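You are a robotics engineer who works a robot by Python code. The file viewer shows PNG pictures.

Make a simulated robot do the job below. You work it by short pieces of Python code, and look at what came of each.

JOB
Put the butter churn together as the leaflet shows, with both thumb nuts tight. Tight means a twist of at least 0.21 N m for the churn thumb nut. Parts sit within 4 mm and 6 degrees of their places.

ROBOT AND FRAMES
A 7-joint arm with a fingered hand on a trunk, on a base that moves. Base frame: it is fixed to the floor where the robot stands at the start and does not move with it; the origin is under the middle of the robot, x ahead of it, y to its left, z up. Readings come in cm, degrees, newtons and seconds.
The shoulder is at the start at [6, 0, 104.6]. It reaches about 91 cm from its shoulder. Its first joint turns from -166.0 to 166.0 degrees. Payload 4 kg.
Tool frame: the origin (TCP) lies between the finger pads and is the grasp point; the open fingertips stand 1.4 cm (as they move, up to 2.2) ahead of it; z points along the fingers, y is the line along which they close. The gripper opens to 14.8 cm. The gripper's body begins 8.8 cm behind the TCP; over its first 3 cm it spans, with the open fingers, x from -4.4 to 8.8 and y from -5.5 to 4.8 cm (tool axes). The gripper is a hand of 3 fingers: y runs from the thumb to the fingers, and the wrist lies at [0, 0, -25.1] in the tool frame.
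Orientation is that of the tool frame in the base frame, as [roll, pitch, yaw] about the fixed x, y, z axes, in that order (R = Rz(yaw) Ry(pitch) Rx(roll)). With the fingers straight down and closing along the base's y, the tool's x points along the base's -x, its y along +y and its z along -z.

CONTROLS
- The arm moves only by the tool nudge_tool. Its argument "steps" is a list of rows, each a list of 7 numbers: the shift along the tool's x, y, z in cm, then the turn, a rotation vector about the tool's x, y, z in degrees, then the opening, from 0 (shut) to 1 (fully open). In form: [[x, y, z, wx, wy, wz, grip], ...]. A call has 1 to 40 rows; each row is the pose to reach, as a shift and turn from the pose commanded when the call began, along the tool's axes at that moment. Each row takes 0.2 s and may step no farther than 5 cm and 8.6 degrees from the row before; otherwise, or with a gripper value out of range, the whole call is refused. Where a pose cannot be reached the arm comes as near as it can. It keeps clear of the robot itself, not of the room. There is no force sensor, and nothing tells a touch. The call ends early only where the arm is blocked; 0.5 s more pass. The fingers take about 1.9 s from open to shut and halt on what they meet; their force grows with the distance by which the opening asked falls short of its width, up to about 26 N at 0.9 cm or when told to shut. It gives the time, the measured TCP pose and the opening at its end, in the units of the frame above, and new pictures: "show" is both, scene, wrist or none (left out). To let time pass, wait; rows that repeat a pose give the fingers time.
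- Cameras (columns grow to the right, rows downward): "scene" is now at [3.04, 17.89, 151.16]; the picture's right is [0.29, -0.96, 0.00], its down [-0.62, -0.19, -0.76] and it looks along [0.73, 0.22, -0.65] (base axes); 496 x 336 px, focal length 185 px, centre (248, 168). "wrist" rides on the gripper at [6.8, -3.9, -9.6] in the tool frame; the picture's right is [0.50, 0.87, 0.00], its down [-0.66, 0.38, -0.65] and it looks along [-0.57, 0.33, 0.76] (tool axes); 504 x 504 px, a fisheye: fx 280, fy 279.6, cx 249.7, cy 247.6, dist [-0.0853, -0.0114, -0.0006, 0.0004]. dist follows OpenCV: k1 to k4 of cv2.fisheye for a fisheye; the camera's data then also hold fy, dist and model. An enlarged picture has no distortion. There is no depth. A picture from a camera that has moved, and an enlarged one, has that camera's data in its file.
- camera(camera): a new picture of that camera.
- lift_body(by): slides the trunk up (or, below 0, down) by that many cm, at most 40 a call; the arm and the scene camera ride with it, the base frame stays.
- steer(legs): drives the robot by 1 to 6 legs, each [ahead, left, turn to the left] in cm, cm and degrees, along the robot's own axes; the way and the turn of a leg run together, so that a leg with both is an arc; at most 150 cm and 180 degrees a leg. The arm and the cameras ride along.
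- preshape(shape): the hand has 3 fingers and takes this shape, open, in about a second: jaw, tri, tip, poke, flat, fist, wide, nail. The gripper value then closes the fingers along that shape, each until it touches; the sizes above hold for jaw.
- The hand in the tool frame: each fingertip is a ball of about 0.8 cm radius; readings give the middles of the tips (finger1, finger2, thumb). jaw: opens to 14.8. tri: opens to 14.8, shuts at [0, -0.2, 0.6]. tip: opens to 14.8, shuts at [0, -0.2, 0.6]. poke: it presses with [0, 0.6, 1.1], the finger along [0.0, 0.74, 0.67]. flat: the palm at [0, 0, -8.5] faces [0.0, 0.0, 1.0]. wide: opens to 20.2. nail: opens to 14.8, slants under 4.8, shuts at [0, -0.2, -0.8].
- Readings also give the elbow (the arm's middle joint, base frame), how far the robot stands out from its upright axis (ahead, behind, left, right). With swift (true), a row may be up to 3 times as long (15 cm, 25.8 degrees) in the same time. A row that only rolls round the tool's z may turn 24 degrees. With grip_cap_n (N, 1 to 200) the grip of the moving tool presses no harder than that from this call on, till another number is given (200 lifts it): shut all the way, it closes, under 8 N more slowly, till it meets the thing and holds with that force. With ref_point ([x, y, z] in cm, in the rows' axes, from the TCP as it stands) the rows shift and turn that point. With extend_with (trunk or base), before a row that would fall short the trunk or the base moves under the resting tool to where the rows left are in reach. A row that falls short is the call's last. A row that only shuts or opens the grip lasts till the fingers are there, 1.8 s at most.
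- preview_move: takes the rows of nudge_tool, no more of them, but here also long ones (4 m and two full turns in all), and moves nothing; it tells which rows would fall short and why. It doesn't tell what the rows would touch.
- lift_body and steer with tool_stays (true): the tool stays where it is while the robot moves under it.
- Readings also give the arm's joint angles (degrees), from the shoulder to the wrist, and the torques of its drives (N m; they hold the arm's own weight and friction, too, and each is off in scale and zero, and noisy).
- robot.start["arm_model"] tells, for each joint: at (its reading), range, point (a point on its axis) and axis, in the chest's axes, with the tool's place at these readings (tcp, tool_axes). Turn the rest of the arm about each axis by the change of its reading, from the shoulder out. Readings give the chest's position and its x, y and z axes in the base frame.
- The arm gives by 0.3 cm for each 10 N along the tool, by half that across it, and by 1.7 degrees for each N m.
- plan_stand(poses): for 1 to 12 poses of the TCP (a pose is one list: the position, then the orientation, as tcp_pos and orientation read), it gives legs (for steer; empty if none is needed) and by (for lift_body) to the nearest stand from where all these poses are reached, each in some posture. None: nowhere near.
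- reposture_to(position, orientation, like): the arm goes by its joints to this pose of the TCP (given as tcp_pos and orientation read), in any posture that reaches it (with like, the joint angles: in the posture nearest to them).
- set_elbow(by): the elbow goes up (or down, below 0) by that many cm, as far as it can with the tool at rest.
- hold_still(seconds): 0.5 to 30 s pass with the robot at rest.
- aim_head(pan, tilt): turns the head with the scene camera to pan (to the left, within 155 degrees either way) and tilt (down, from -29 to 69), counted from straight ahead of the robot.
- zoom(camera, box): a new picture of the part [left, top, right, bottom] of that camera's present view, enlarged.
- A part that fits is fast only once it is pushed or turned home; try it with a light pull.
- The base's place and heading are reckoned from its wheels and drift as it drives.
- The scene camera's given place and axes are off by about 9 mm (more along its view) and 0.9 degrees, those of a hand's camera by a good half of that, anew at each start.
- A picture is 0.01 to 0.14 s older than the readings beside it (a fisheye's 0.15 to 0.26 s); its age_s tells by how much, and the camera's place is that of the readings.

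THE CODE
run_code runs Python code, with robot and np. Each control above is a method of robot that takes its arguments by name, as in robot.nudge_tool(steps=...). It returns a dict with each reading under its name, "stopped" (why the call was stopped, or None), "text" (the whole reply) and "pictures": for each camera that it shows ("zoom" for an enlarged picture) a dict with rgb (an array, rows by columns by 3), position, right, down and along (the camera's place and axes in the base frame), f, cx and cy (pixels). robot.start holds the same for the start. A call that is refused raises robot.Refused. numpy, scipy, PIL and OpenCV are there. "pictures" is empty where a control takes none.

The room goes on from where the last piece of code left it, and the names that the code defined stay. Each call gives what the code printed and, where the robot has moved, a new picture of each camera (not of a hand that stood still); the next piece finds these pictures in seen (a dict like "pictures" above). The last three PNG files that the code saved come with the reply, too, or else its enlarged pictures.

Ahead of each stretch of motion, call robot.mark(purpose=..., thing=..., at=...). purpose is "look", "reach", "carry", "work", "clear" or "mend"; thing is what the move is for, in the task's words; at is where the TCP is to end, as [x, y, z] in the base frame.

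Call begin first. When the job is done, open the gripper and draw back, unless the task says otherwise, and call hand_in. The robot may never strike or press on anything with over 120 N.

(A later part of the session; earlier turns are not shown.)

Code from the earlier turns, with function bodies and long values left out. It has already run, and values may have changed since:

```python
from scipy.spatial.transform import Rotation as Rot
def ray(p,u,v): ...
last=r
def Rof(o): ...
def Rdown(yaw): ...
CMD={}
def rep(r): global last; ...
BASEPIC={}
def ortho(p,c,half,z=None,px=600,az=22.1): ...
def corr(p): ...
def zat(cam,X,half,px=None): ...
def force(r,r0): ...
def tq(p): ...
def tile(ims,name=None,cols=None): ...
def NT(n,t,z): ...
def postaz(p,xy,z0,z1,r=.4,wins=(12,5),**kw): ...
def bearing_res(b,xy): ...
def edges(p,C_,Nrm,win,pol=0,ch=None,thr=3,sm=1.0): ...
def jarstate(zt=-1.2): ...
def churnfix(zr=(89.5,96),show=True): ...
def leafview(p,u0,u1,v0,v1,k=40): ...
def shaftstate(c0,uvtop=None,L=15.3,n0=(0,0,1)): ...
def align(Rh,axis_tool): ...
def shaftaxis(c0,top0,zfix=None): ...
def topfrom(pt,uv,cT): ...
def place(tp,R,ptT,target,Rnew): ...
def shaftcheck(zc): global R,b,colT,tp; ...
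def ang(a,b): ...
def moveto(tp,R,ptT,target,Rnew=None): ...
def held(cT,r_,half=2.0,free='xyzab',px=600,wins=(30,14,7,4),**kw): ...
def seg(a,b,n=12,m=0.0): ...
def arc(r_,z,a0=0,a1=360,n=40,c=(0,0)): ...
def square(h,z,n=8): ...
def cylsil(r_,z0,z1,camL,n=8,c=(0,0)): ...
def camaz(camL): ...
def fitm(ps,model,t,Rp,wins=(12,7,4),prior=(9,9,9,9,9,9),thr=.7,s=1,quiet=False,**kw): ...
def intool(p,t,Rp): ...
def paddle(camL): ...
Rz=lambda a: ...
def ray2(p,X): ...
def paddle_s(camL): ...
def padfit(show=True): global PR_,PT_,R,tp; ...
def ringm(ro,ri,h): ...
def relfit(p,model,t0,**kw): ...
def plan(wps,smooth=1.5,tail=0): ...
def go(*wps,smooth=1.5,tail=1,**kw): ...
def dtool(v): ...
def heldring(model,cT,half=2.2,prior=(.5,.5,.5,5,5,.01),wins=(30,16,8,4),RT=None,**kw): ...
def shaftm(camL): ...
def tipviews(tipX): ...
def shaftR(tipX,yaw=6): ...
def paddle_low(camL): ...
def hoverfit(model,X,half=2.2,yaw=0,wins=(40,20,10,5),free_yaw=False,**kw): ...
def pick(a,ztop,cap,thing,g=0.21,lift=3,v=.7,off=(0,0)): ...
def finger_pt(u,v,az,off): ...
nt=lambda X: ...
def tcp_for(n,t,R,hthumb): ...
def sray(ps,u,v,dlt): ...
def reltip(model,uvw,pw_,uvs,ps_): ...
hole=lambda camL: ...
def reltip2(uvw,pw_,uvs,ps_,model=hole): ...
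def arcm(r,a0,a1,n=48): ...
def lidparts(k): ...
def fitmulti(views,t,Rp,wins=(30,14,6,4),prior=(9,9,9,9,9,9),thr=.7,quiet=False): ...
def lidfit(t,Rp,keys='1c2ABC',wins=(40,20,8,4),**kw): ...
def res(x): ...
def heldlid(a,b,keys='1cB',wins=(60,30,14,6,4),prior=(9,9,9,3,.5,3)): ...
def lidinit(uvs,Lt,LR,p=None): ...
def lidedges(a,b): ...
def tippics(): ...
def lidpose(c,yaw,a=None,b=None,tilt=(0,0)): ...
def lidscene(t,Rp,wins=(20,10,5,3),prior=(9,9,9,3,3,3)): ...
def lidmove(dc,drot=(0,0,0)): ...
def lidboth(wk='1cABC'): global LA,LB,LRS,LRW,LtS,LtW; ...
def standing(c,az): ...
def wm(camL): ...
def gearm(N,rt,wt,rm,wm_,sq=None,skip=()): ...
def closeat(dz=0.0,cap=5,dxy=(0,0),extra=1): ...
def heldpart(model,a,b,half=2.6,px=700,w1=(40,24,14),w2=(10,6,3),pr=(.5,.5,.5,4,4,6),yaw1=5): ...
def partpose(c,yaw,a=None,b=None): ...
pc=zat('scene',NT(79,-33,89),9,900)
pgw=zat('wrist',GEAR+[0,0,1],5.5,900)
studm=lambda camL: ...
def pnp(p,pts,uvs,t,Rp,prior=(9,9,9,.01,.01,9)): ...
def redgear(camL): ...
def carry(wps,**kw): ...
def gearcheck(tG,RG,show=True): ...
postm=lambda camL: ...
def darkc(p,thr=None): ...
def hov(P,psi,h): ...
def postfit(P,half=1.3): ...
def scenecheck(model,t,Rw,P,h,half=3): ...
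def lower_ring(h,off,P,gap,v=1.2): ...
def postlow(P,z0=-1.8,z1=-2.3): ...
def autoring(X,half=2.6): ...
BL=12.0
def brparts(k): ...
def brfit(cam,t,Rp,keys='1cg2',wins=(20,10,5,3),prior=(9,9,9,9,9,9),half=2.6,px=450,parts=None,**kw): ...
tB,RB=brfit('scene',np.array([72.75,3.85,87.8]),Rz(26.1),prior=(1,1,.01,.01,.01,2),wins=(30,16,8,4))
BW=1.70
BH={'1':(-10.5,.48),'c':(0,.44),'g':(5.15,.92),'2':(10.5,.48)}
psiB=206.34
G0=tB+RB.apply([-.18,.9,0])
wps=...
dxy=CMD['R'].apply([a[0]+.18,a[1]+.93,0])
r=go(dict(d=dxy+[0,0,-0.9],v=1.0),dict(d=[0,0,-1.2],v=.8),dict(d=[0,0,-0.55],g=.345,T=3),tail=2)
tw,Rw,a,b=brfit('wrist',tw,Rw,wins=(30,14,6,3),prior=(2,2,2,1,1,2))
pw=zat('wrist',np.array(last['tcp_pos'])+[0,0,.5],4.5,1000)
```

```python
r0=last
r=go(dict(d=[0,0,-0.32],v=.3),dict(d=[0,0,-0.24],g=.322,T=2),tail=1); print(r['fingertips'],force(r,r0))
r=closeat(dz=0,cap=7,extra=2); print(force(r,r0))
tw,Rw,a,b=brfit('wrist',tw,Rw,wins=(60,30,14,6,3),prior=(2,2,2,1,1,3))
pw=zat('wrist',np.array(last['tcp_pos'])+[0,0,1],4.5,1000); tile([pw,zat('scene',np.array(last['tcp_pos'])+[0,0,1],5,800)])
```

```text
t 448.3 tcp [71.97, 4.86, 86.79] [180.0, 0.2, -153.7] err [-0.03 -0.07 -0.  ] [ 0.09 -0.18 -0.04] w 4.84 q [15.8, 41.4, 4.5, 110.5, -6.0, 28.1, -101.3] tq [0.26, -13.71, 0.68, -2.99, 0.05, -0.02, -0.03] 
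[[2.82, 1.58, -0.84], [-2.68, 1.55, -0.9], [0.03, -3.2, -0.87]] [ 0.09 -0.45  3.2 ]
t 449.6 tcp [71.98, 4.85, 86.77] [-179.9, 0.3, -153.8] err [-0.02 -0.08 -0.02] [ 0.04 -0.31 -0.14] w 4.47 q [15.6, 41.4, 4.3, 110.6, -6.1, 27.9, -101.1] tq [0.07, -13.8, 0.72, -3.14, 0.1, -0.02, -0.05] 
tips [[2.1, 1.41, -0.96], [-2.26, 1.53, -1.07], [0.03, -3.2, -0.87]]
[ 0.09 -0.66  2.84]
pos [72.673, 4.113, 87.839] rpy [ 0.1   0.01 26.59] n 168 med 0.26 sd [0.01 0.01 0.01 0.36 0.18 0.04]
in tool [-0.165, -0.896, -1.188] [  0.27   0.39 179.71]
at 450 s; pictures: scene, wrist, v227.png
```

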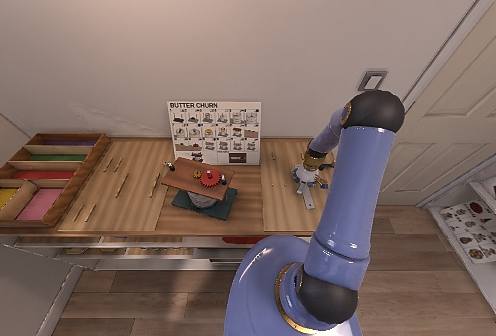

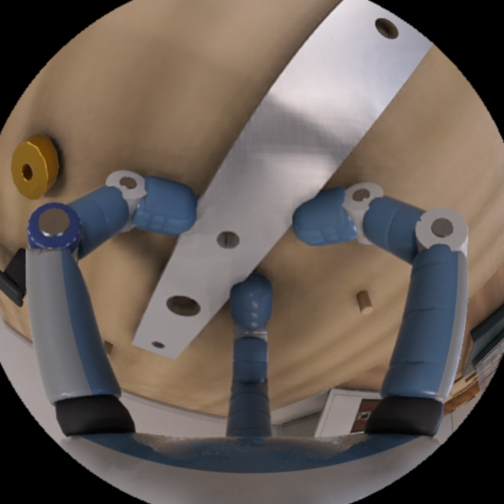

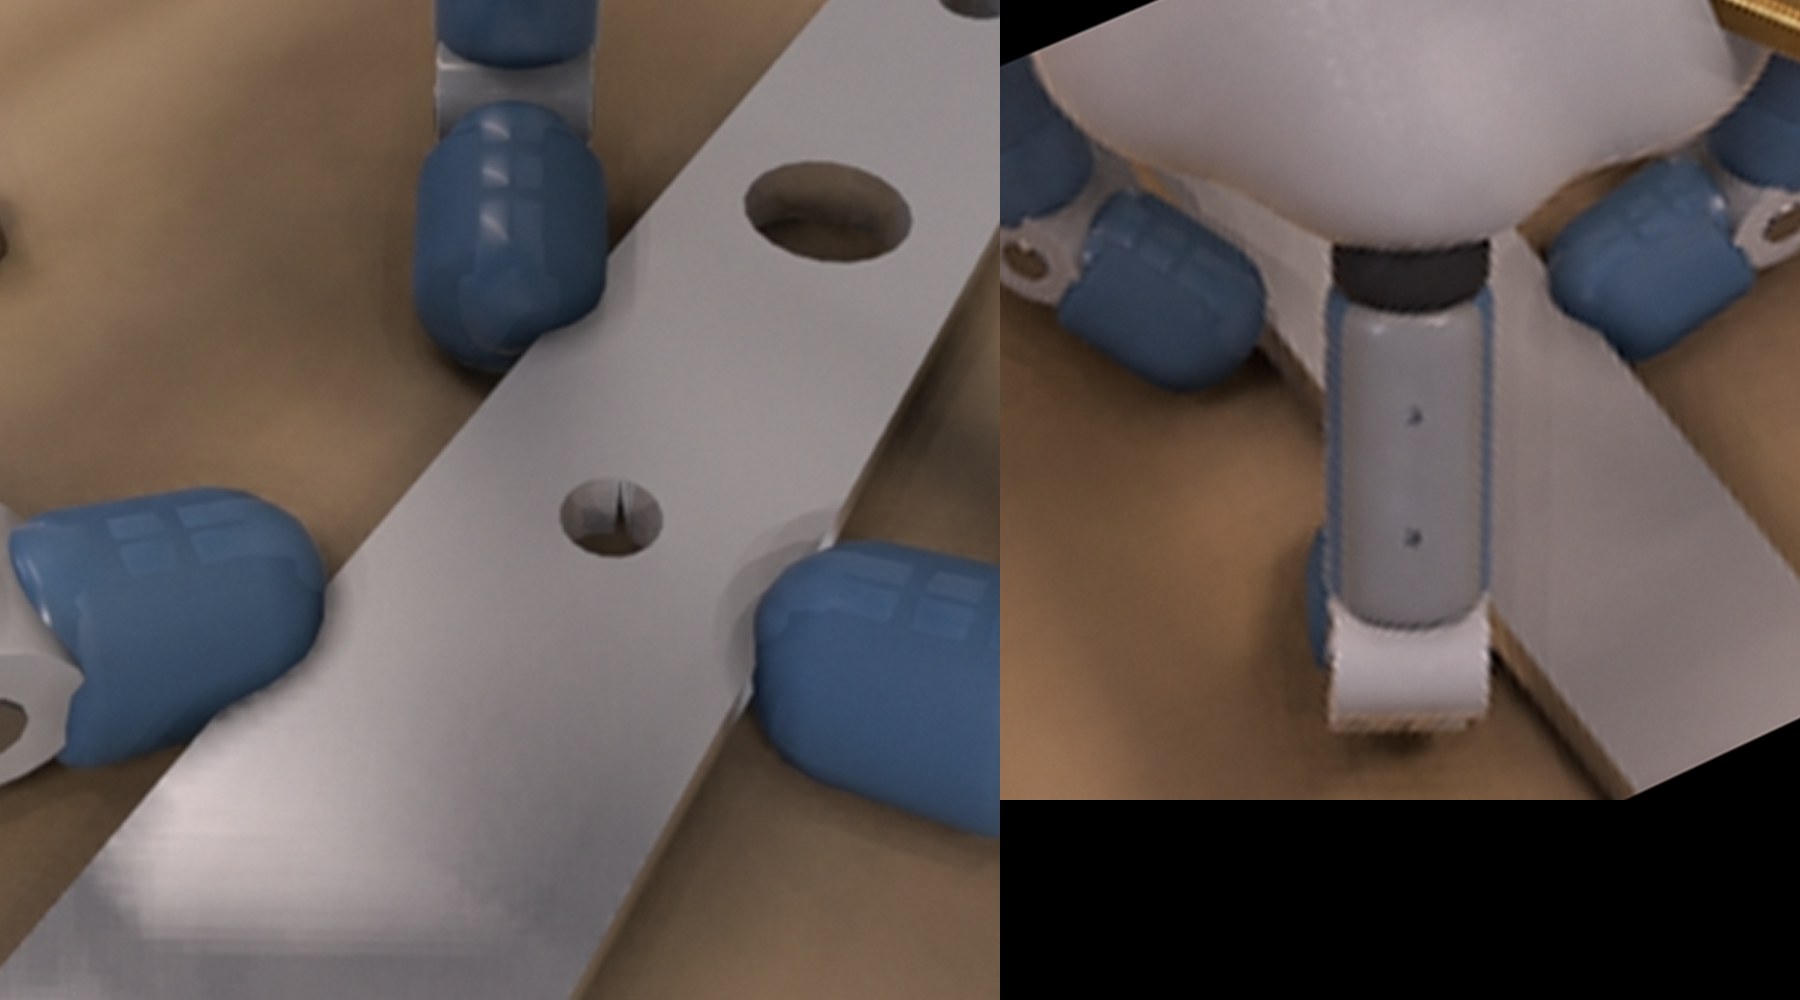

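```python
robot.mark(purpose='carry',thing='bridge',at=[50.3,43,104.8])
r1=last
r=go(dict(d=[0,0,1.0],v=.35),tail=1); print(r['fingertips'],force(r,r0))
tp=np.array(r['tcp_pos']); Rt=Rof(r['orientation'])
tw,Rw,a,b=brfit('wrist',tp+Rt.apply(a),Rt*b,wins=(60,30,14,6,3),prior=(2,2,2,5,5,3)); ims=fitmulti.ims
pw=zat('wrist',np.array(last['tcp_pos'])+[0,0,1],4.5,900); tile(ims); tile([pw,zat('scene',np.array(last['tcp_pos'])+[0,0,1],13,900)])
```

```text
t 450.9 tcp [72.02, 4.82, 87.83] [180.0, 0.3, -153.7] err [ 0.02 -0.11  0.04] [ 0.13 -0.27 -0.04] w 4.33 q [16.1, 39.8, 4.7, 111.0, -6.0, 29.2, -101.4] tq [-0.07, -15.35, 0.48, -4.0, -0.01, 0.05, 0.01] 
[[2.1, 1.32, -0.88], [-2.19, 1.43, -0.85], [0.03, -3.2, -0.87]] [ 0.12 -0.07 -1.23]
pos [72.57, 3.965, 88.775] rpy [-1.82  2.74 26.85] n 167 med 0.25 sd [0.01 0.01 0.01 0.37 0.18 0.04]
in tool [-0.174, -0.959, -1.035] [  4.62  -2.96 179.35]
at 451 s; pictures: scene, wrist, v228.png, v229.png
```

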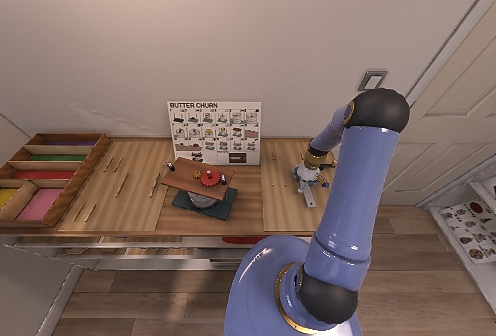

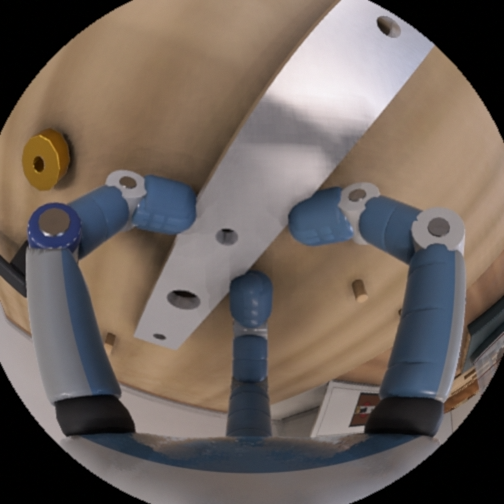

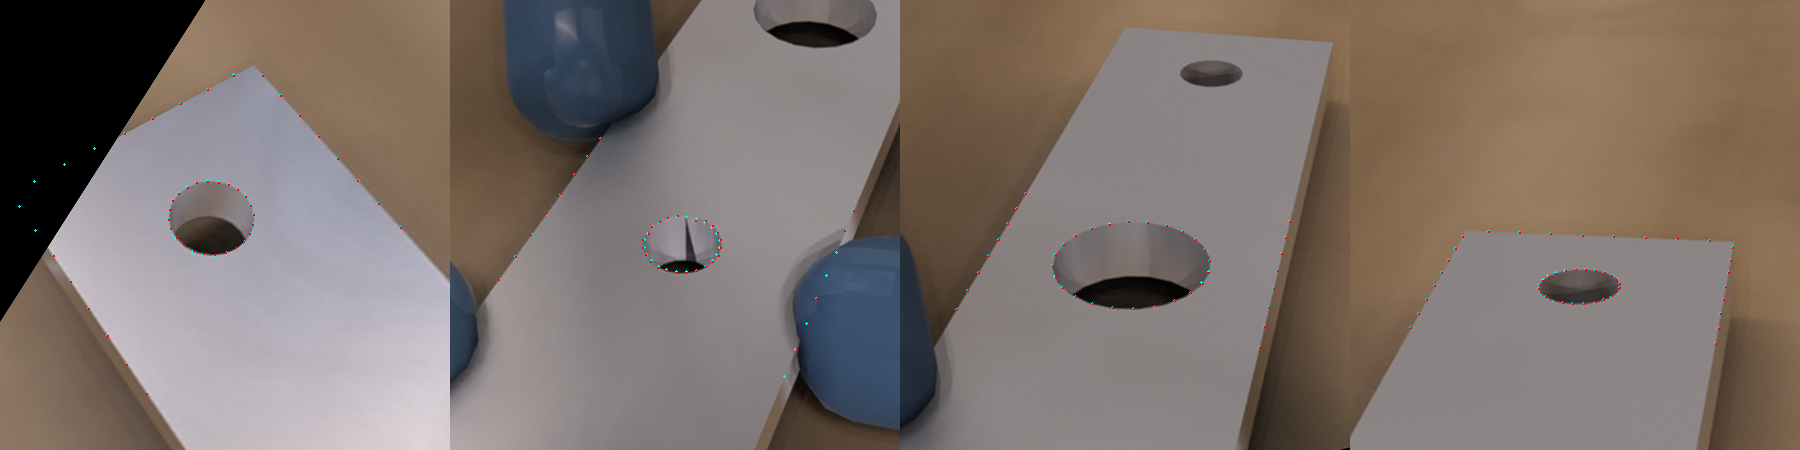

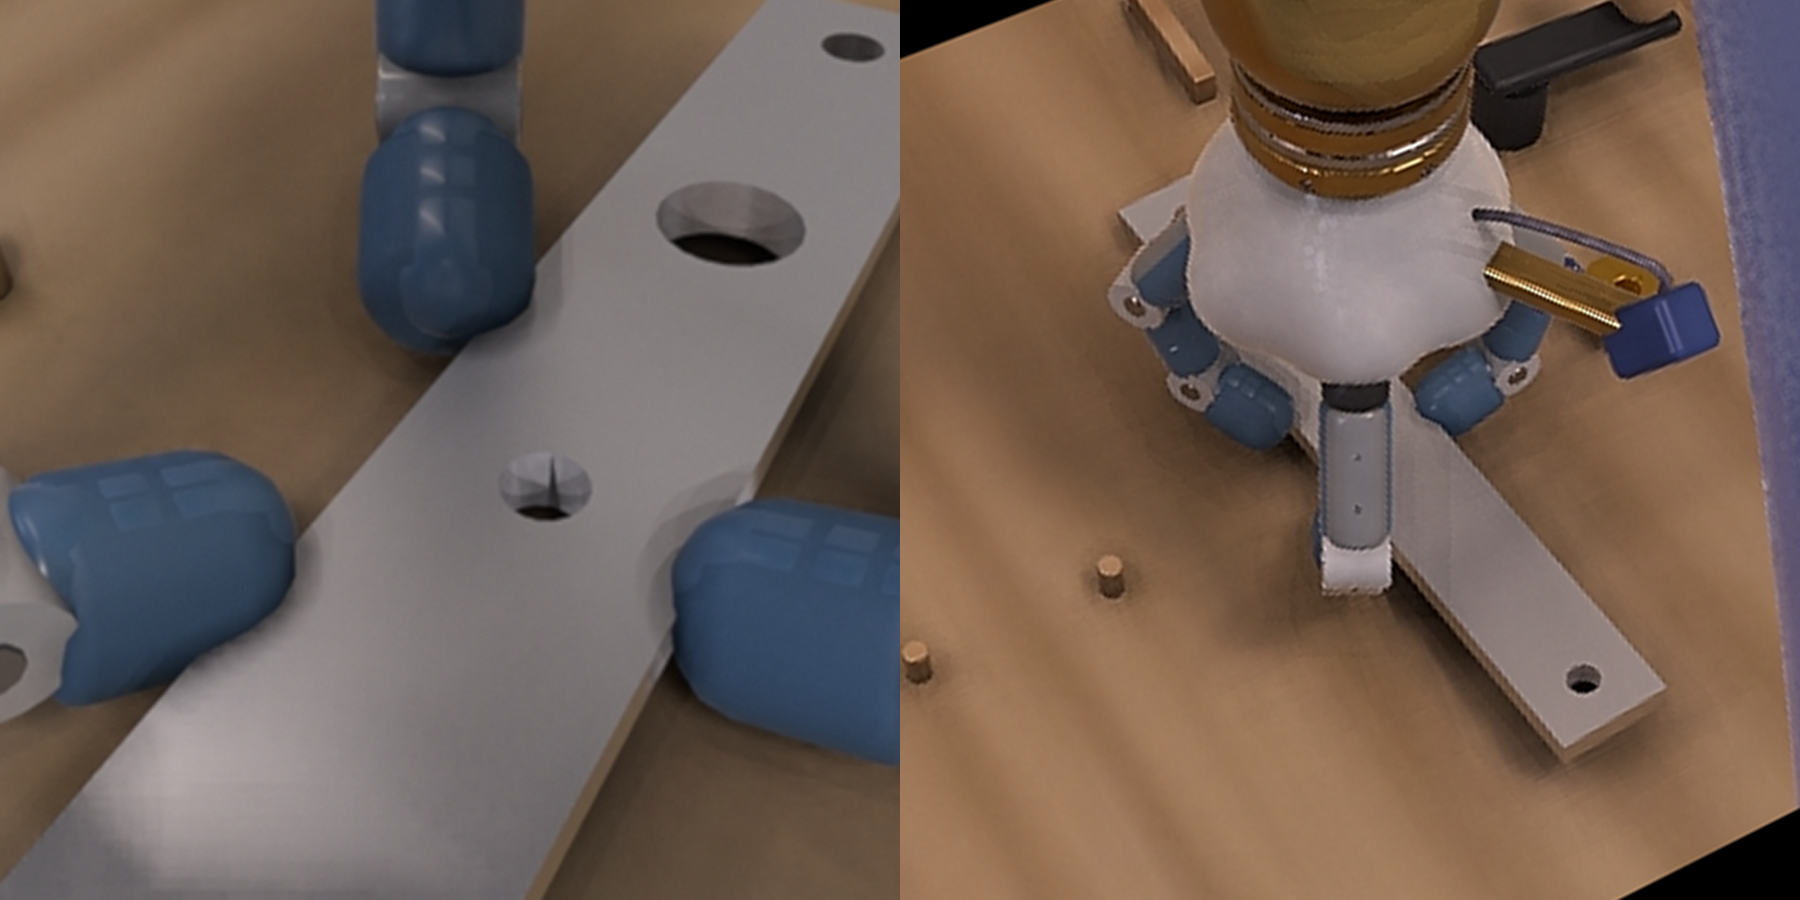

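```python
def brheld(a,b,wins=(40,20,8,3),keys='1cg2'):
    tp=np.array(last['tcp_pos']); Rt=Rof(last['orientation'])
    return brfit('wrist',tp+Rt.apply(a),Rt*b,wins=wins,prior=(2,2,2,5,5,3),keys=keys)
r=robot.hold_still(seconds=3); rep(r); print(r['fingertips'])
tw,Rw,a,b=brheld(a,b); tile(fitmulti.ims)
```

```text
t 453.9 tcp [72.03, 4.82, 87.82] [180.0, 0.3, -153.7] err [ 0.03 -0.11  0.03] [ 0.13 -0.27 -0.04] w 4.34 q [16.1, 39.8, 4.7, 111.0, -6.0, 29.2, -101.4] tq [0.02, -15.48, 0.36, -3.94, -0.02, 0.0, 0.0] 
[[2.25, 1.35, -0.8], [-2.31, 1.39, -0.86], [0.03, -3.2, -0.87]]
pos [72.554, 3.994, 88.668] rpy [-5.82 -0.56 26.79] n 167 med 0.36 sd [0.01 0.01 0.01 0.34 0.18 0.04]
in tool [-0.161, -0.922, -0.936] [ -0.54  -9.2  179.33]
at 454 s; pictures: scene, wrist, v230.png
```

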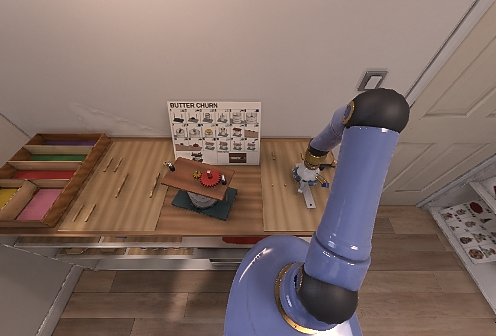

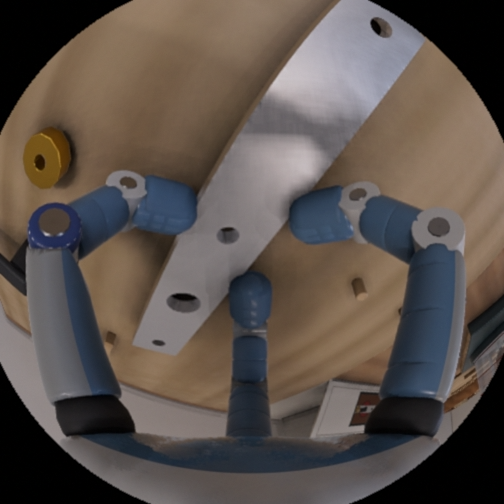

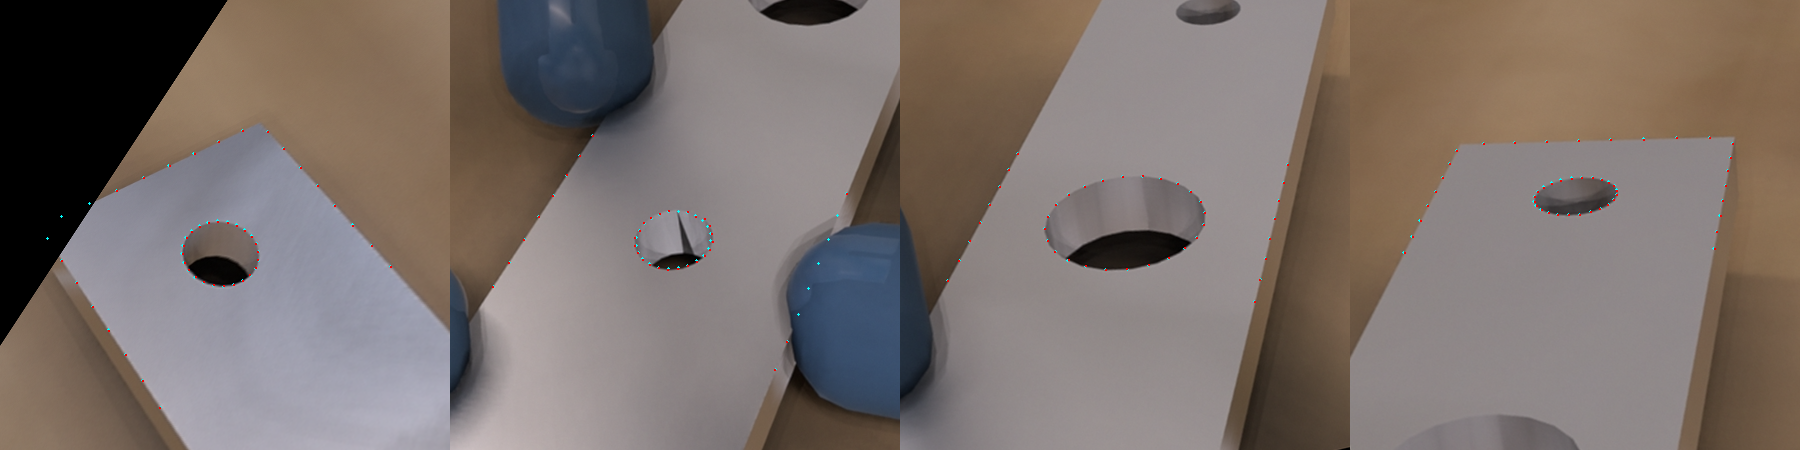

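```python
ps=zat('scene',np.array([88,9.5,87.5]),7,900); pw=zat('wrist',np.array([89,10,87.5]),7,900); tile([ps,pw])
tile([ortho(pgw,[90,9],8,z=87.9,px=800,az=0)]) if False else None
print(list(BASEPIC.keys())[-30:])
```

```text
['w196', 'w197', 's197', 'w198', 's198', 'w199', 's199', 's201', 'w201', 'w203', 'w204', 'w206', 'w207', 's207', 'w208', 's208', 'w209', 'w210', 's210', 'w211', 's211', 'w214', 'w215', 's215', 'w217', 's217', 'w218', 's218', 'w219', 's219']
at 454 s; pictures: v231.png
```

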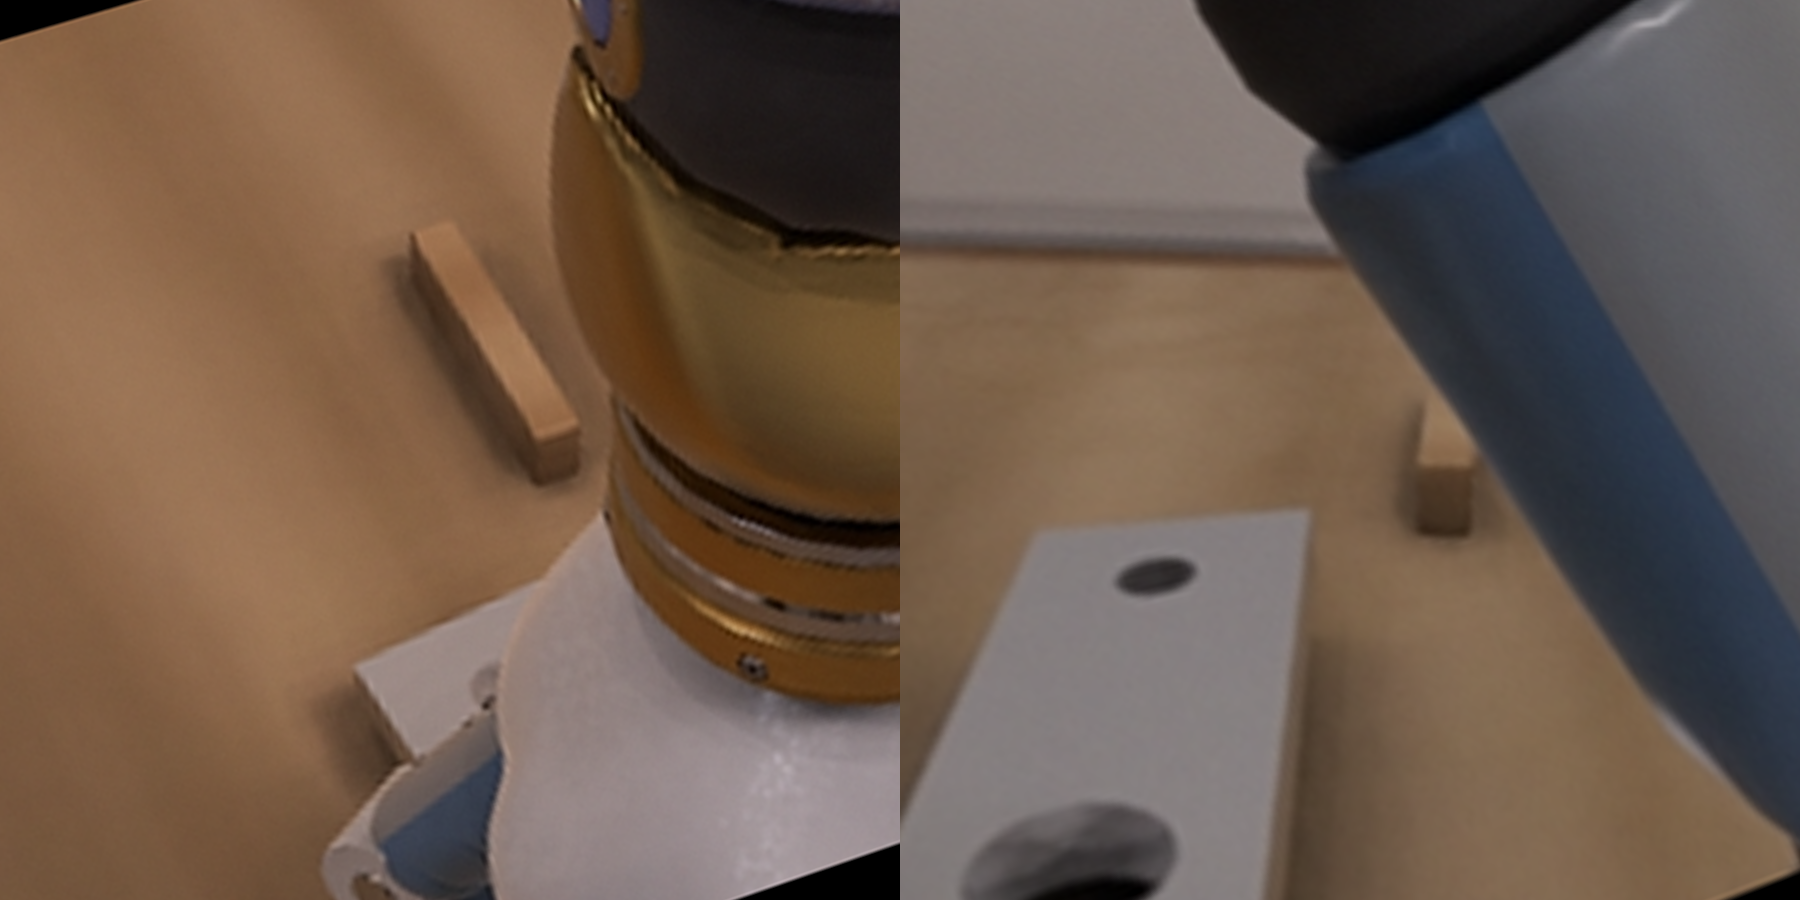

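```python
def onzc(p,u,v,z): o,d=ray(corr(p),u,v); return o+d*(z-o[2])/d[2]
b1=onzc(ps,538,485,87.0); b2=onzc(ps,578,472,87.0); print(b1,b2)
h1,_=pnp(ps,[[0,0,0]],[[537,443]],b1+[0,0,1],Rz(0),prior=(.001,.001,9,.01,.01,.01)); print(h1)
zt=h1[2]; n_=(onzc(ps,537,443,zt)+onzc(ps,578,429,zt))/2; f_=(onzc(ps,412,233,zt)+onzc(ps,451,221,zt))/2; print(n_,f_,np.degrees(np.arctan2(*(f_-n_)[1::-1])))
print(onzc(pw,1443-900,533,87.0),onzc(pw,1445-900,465,zt))
print('in bar axes',Rz(26.8).inv().apply(n_-tw),Rz(26.8).inv().apply(f_-tw))
```

```text
[87.7   8.12 87.  ] [87.97  7.49 87.  ]
pnp res 1.6154087290810821
[87.7   8.12 87.95]
[87.85  7.83 87.95] [92.47  9.74 87.95] 22.49673070681958
[87.91  7.86 87.  ] [88.18  7.98 87.95]
in bar axes [15.38 -3.47 -0.72] [20.37 -3.85 -0.72]
at 454 s; pictures: none, as the robot has not moved
```

```python
robot.mark(purpose='mend',thing='bridge',at=[78.1,4.0,87.4])
Rb=Rz(26.8); ex,ey=Rb.apply([1,0,0]),Rb.apply([0,1,0])
Rp_=Rot.from_rotvec(np.radians(-2.5)*ey)*CMD['R']
r=go(dict(d=1.5*ex-1.0*ey+[0,0,.15],R=Rp_,v=1.8),dict(d=3.6*ex-2.55*ey,v=2.2),dict(d=[0,0,-.6],v=.5),tail=1,grip_cap_n=4.5); print(r['fingertips'],force(r,r0))
tw,Rw,a,b=brheld(a,b,wins=(60,30,14,6,3)); tile(fitmulti.ims)
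tile([zat('scene',np.array(last['tcp_pos'])+[0,0,1],14,900),zat('wrist',tw+Rw.apply([10,0,0]),5,900)])
```

```text
t 455.4 tcp [78.07, 4.0, 87.69] [-180.0, 2.6, -153.6] err [-0.08 -0.06  0.35] [ 0.03 -0.1   0.06] w 4.44 q [19.1, 45.7, 5.9, 98.7, -6.2, 33.5, -104.1] tq [-0.06, -14.5, 0.24, -3.78, -0.09, -0.62, 0.02] 
[[2.22, 1.31, -0.88], [-2.28, 1.37, -0.97], [-0.04, -3.18, -0.91]] [-2.42 -0.18  3.28]
pos [78.69, 3.186, 88.646] rpy [-6.72 -2.7  27.36] n 171 med 0.26 sd [0.01 0.01 0.01 0.32 0.17 0.04]
in tool [-0.13, -0.918, -0.991] [ -0.32 -10.36 178.73]
at 455 s; pictures: scene, wrist, v232.png, v233.png
```

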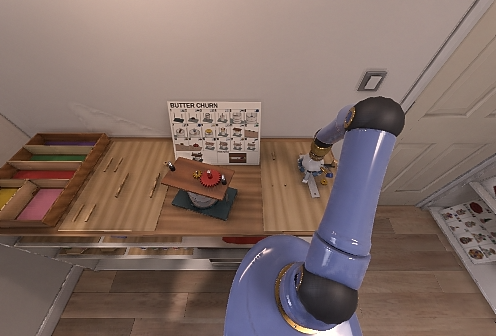

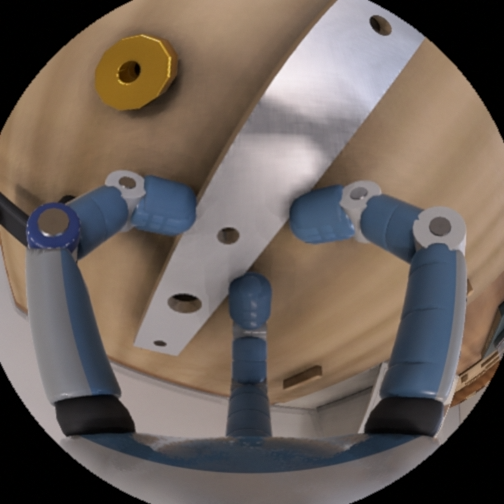

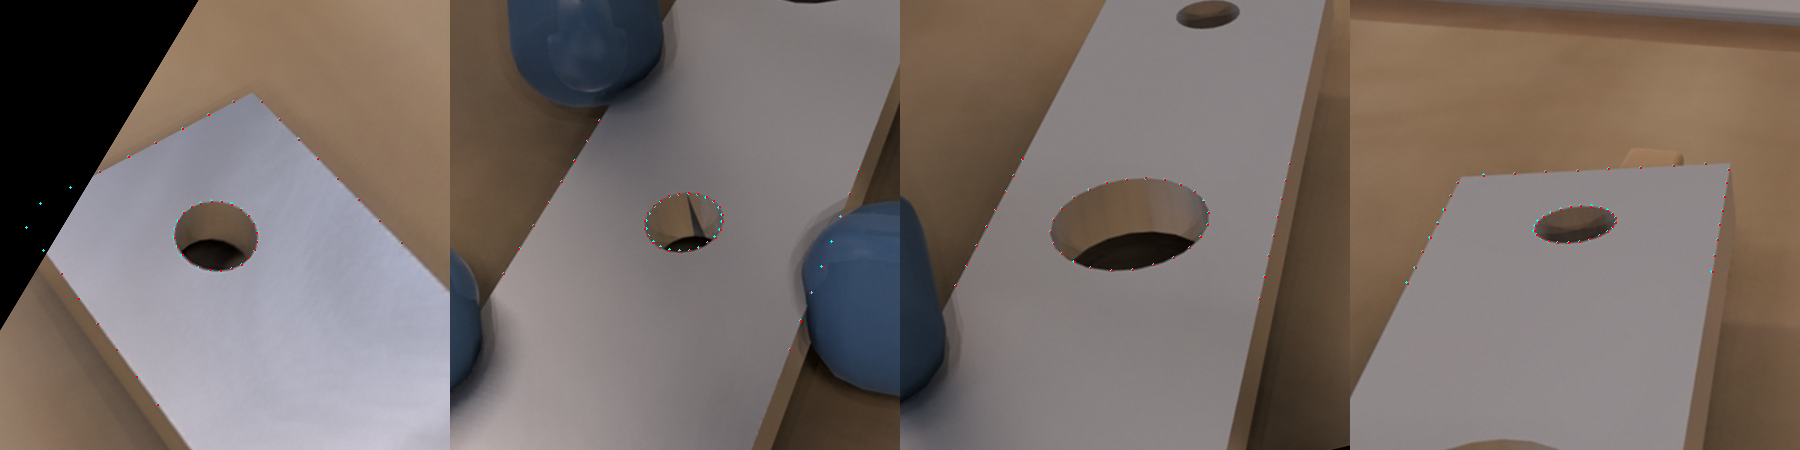

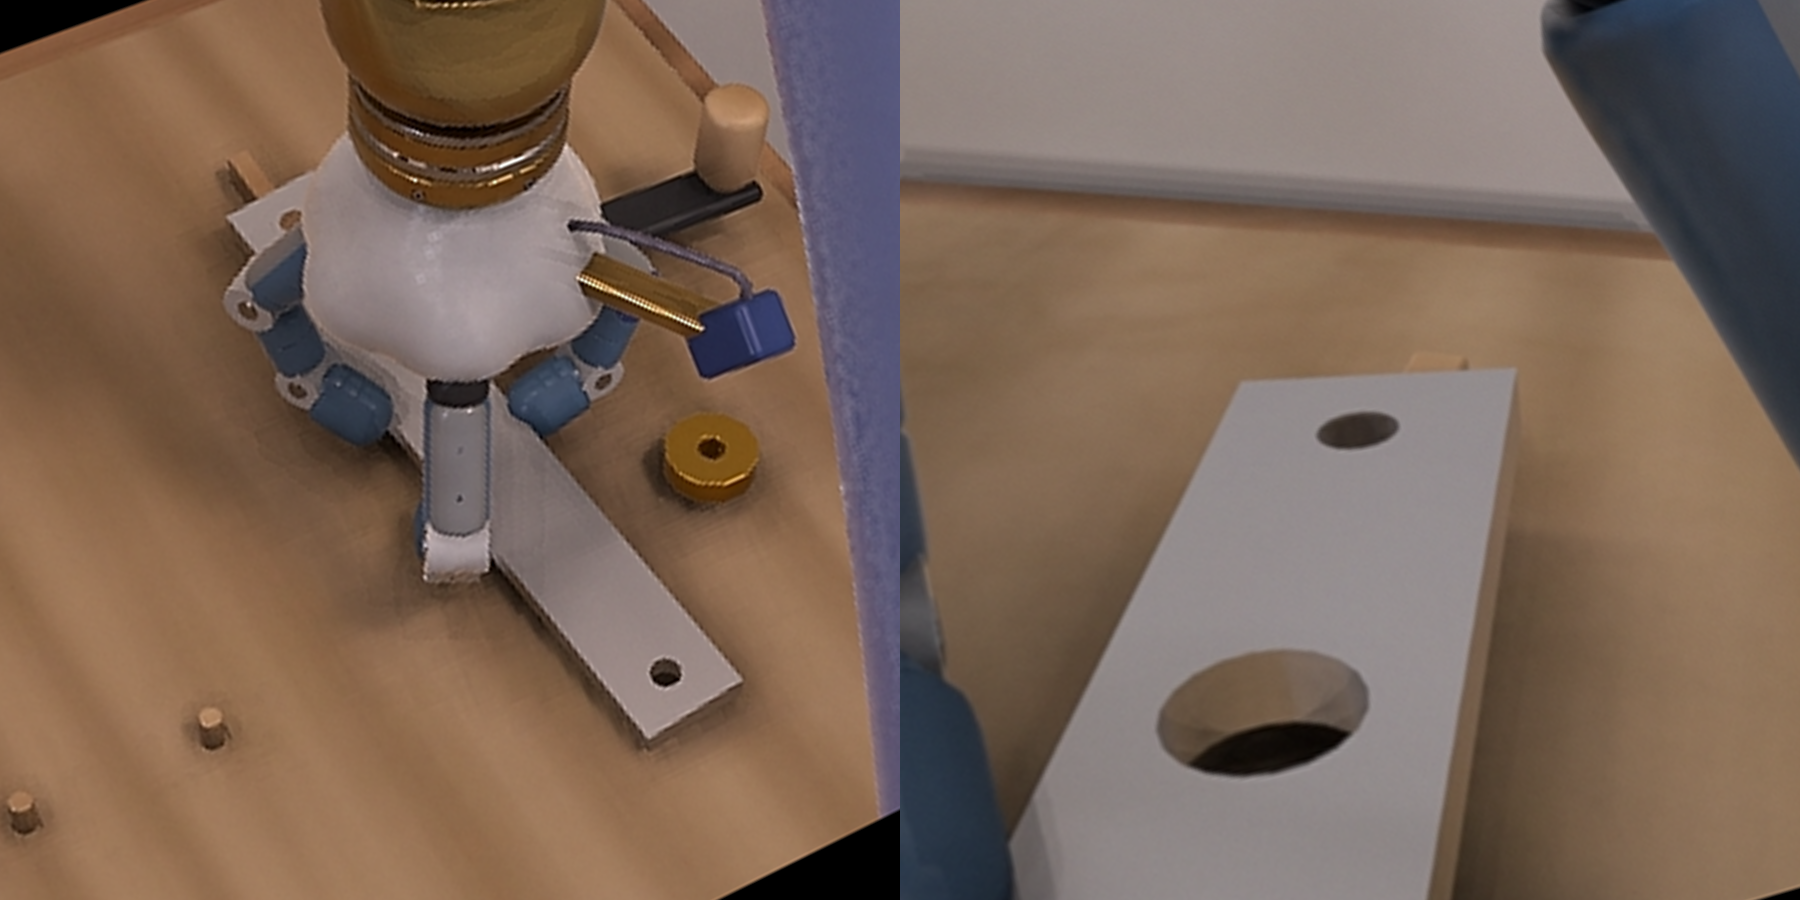

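```python
rc=robot.camera(camera='wrist'); print({k:v for k,v in rc.items() if k not in('pictures',)})
hb=onzc(pc,488,545,87.0); d=(corr(pc)['position']-hb)[:2]; d/=np.linalg.norm(d); print('hub front foot',hb,'centre',hb[:2]-1.15*d)
pn=zat('scene',NT(79,-33,89),9,900); pwn=zat('wrist',np.array([83,-1.5,89]),4,900)
tile([pc,pn]); tile([pwn])
```

```text
{'stopped': None, 'text': 'taken', 'taken': ''}
hub front foot [84.7  -1.53 87.  ] centre [85.83 -1.73]
at 455 s; pictures: v234.png, v235.png
```

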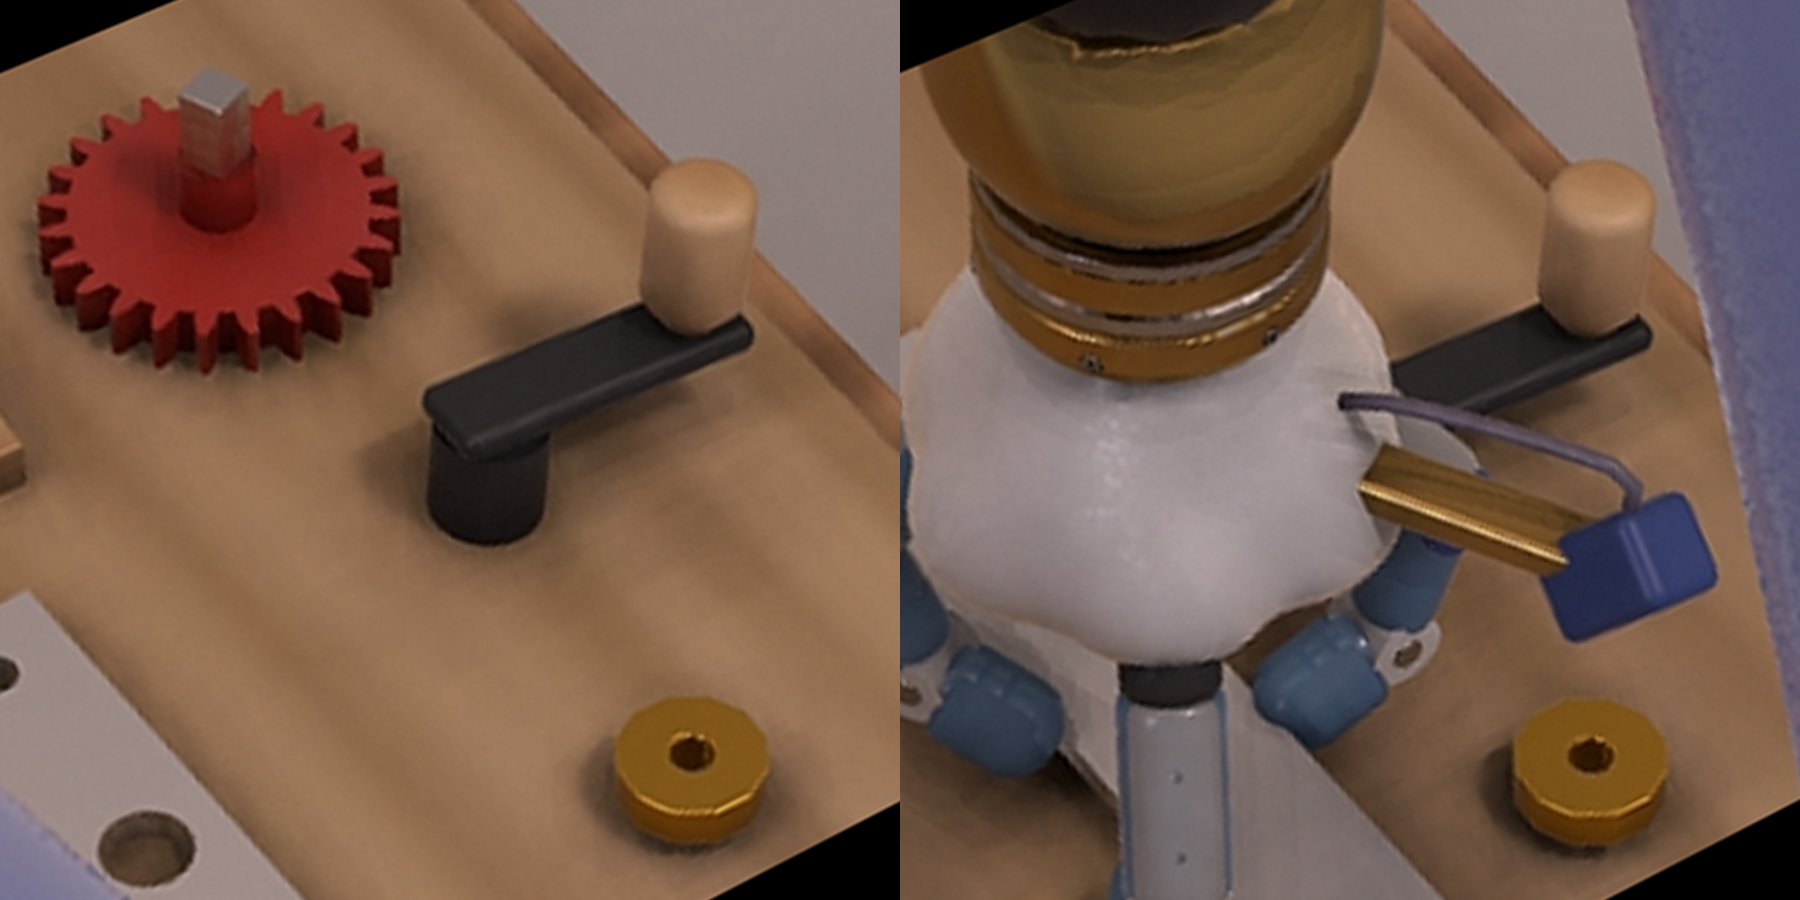

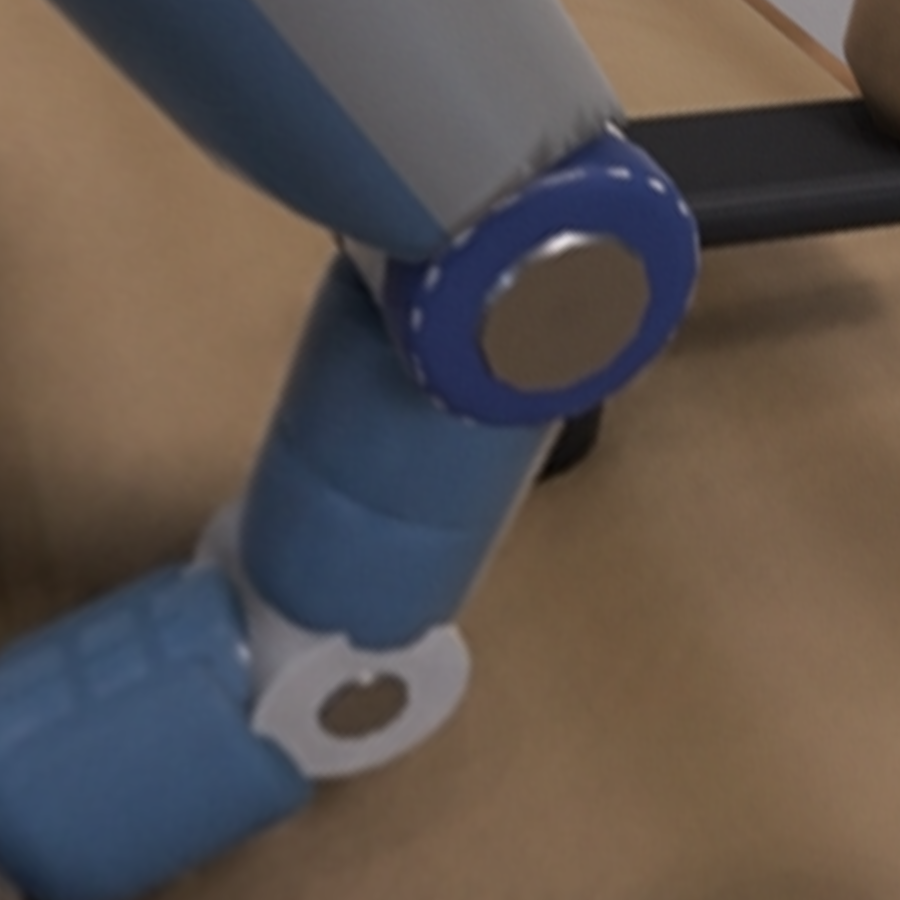

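```python
r=go(dict(g=.34,T=3),dict(d=[0,0,-.36],g=.33,v=.3),tail=2); print(r['fingertips'],force(r,r0))
tw,Rw,a,b=brfit('wrist',tw+[0,0,-.3],Rz(27.4)*Rot.from_euler('y',-2.55,degrees=True),wins=(60,30,14,6,3),prior=(2,2,2,5,5,3)); tile(fitmulti.ims)
tile([zat('wrist',np.array(last['tcp_pos'])+[0,0,1],4.5,900)])
```

```text
t 457.6 tcp [78.27, 3.99, 87.07] [-179.9, 2.5, -153.6] err [ 0.12 -0.07  0.09] [-0.11 -0.05  0.06] w 4.71 q [19.1, 46.3, 5.8, 98.6, -6.3, 32.9, -104.1] tq [0.33, -16.57, 0.43, -4.1, -0.04, -0.05, -0.01] 
[[2.37, 1.45, -0.95], [-2.6, 1.55, -1.05], [0.03, -3.42, -0.81]] [ 0.    0.2  -2.71]
pos [78.731, 3.043, 88.588] rpy [ 0.13 -3.26 27.35] n 171 med 0.26 sd [0.01 0.01 0.01 0.38 0.2  0.04]
in tool [-0.094, -0.974, -1.534] [ -1.03   0.47 179.03]
at 458 s; pictures: scene, wrist, v236.png, v237.png
```

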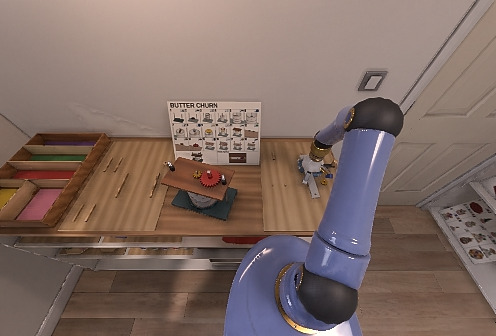

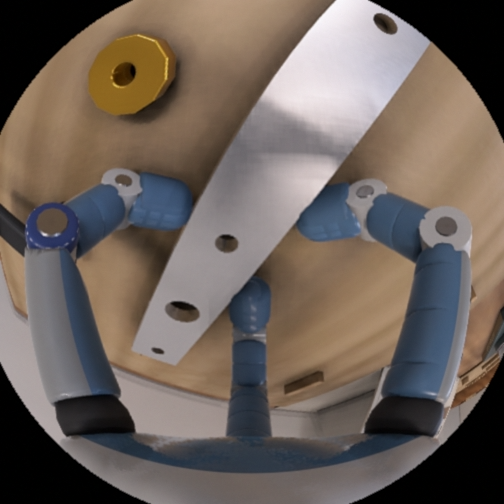

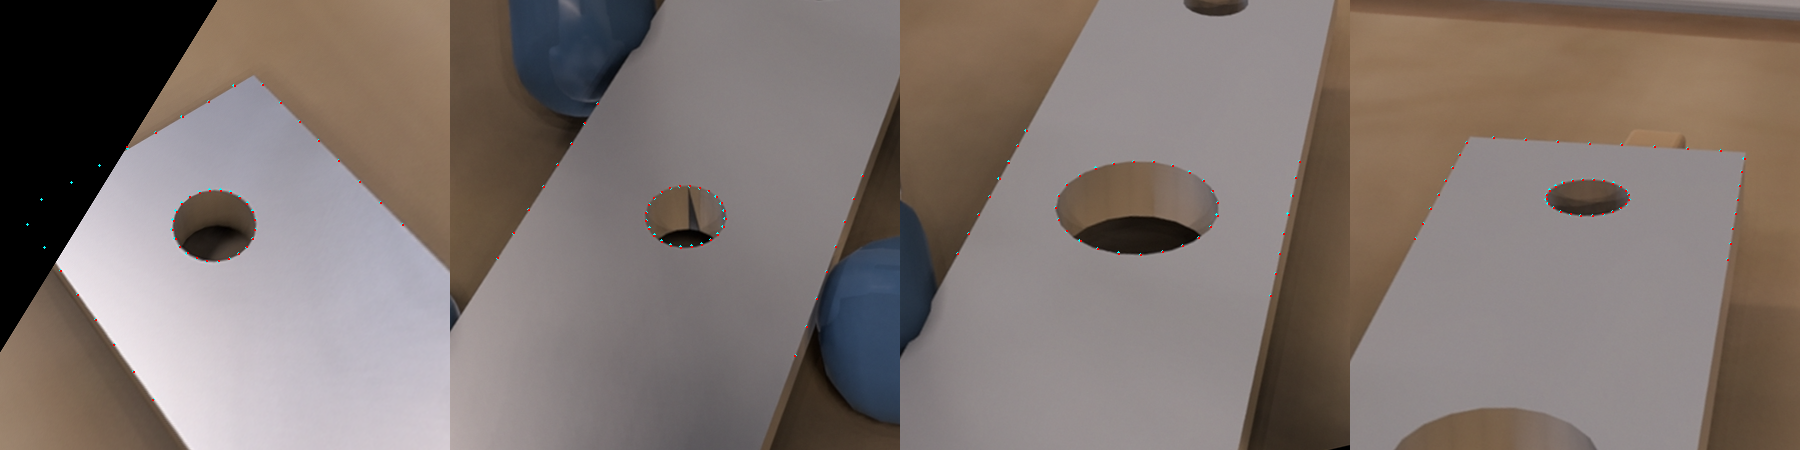

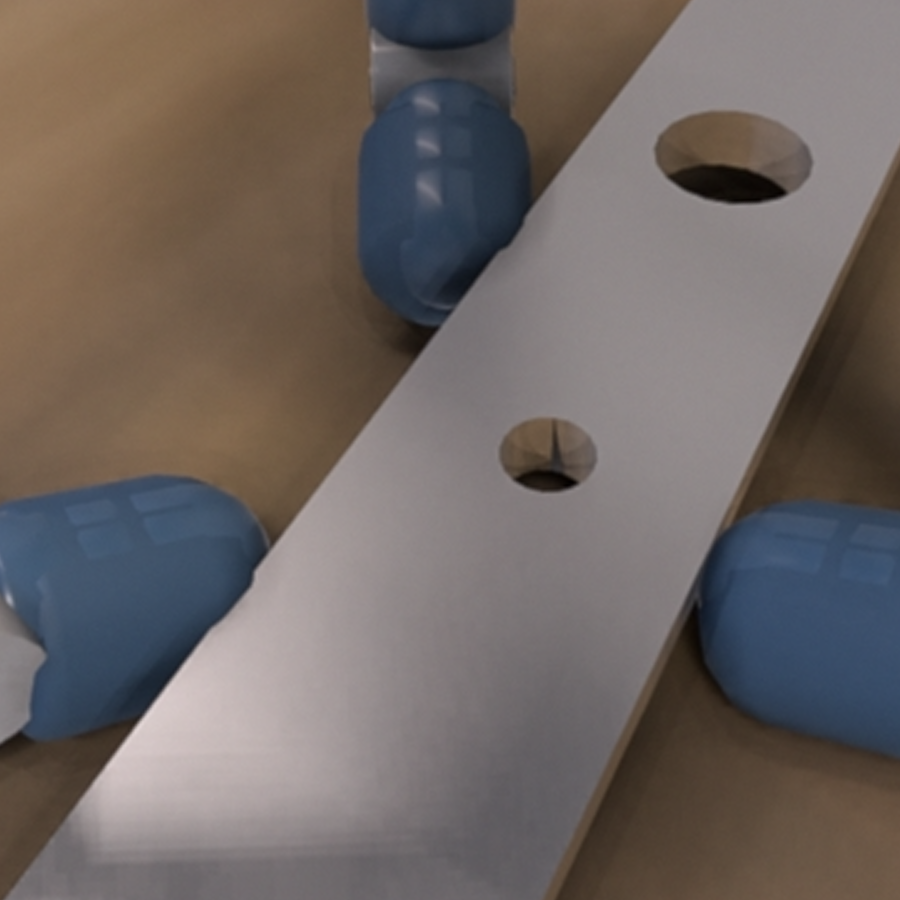

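```python
r=closeat(dz=0.12,cap=6,dxy=(0.05,0),extra=2)
tw,Rw,a,b=brheld(a+[-.05,0,-.12],b)
robot.mark(purpose='carry',thing='bridge',at=[50.3,43,104.8])
r=go(dict(d=[0,0,1.0],v=.35),tail=1); print(r['fingertips'],force(r,r0))
tw,Rw,a,b=brheld(a,b,wins=(60,30,14,6,3)); tile(fitmulti.ims)
tile([zat('wrist',np.array(last['tcp_pos'])+[0,0,1],4.5,900)])
```

```text
t 459.0 tcp [78.27, 3.86, 86.95] [-179.9, 2.5, -153.6] err [ 0.16 -0.18  0.09] [-0.11 -0.05  0.06] w 4.07 q [19.2, 46.4, 5.8, 98.7, -6.4, 32.8, -104.2] tq [0.84, -15.7, -0.17, -4.1, -0.17, 0.06, 0.02] 
tips [[2.49, 1.37, -0.77], [-1.74, 1.22, -0.75], [0.0, -3.4, -0.74]]
pos [78.713, 2.998, 88.531] rpy [ 0.13 -2.99 27.43] n 169 med 0.29 sd [0.01 0.01 0.01 0.39 0.2  0.04]
in tool [-0.056, -1.065, -1.609] [ -0.77   0.44 178.94]
t 460.7 tcp [78.2, 3.99, 87.84] [180.0, 2.5, -153.6] err [ 0.09 -0.05 -0.02] [-0.02 -0.01  0.06] w 3.44 q [19.2, 45.2, 6.0, 99.0, -6.3, 33.7, -104.1] tq [-0.04, -16.92, 0.55, -4.6, -0.01, -0.09, -0.01] 
[[1.91, 1.15, -1.13], [-0.74, 0.92, -0.67], [-0.02, -3.58, -0.62]] [-0.18 -0.08 -3.71]
pos [78.303, 2.618, 89.181] rpy [ 0.48 -6.26 31.14] n 162 med 0.3 sd [0.01 0.01 0.01 0.47 0.26 0.06]
in tool [0.446, -1.417, -1.359] [ -5.62   1.32 175.12]
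at 461 s; pictures: scene, wrist, v238.png, v239.png
```

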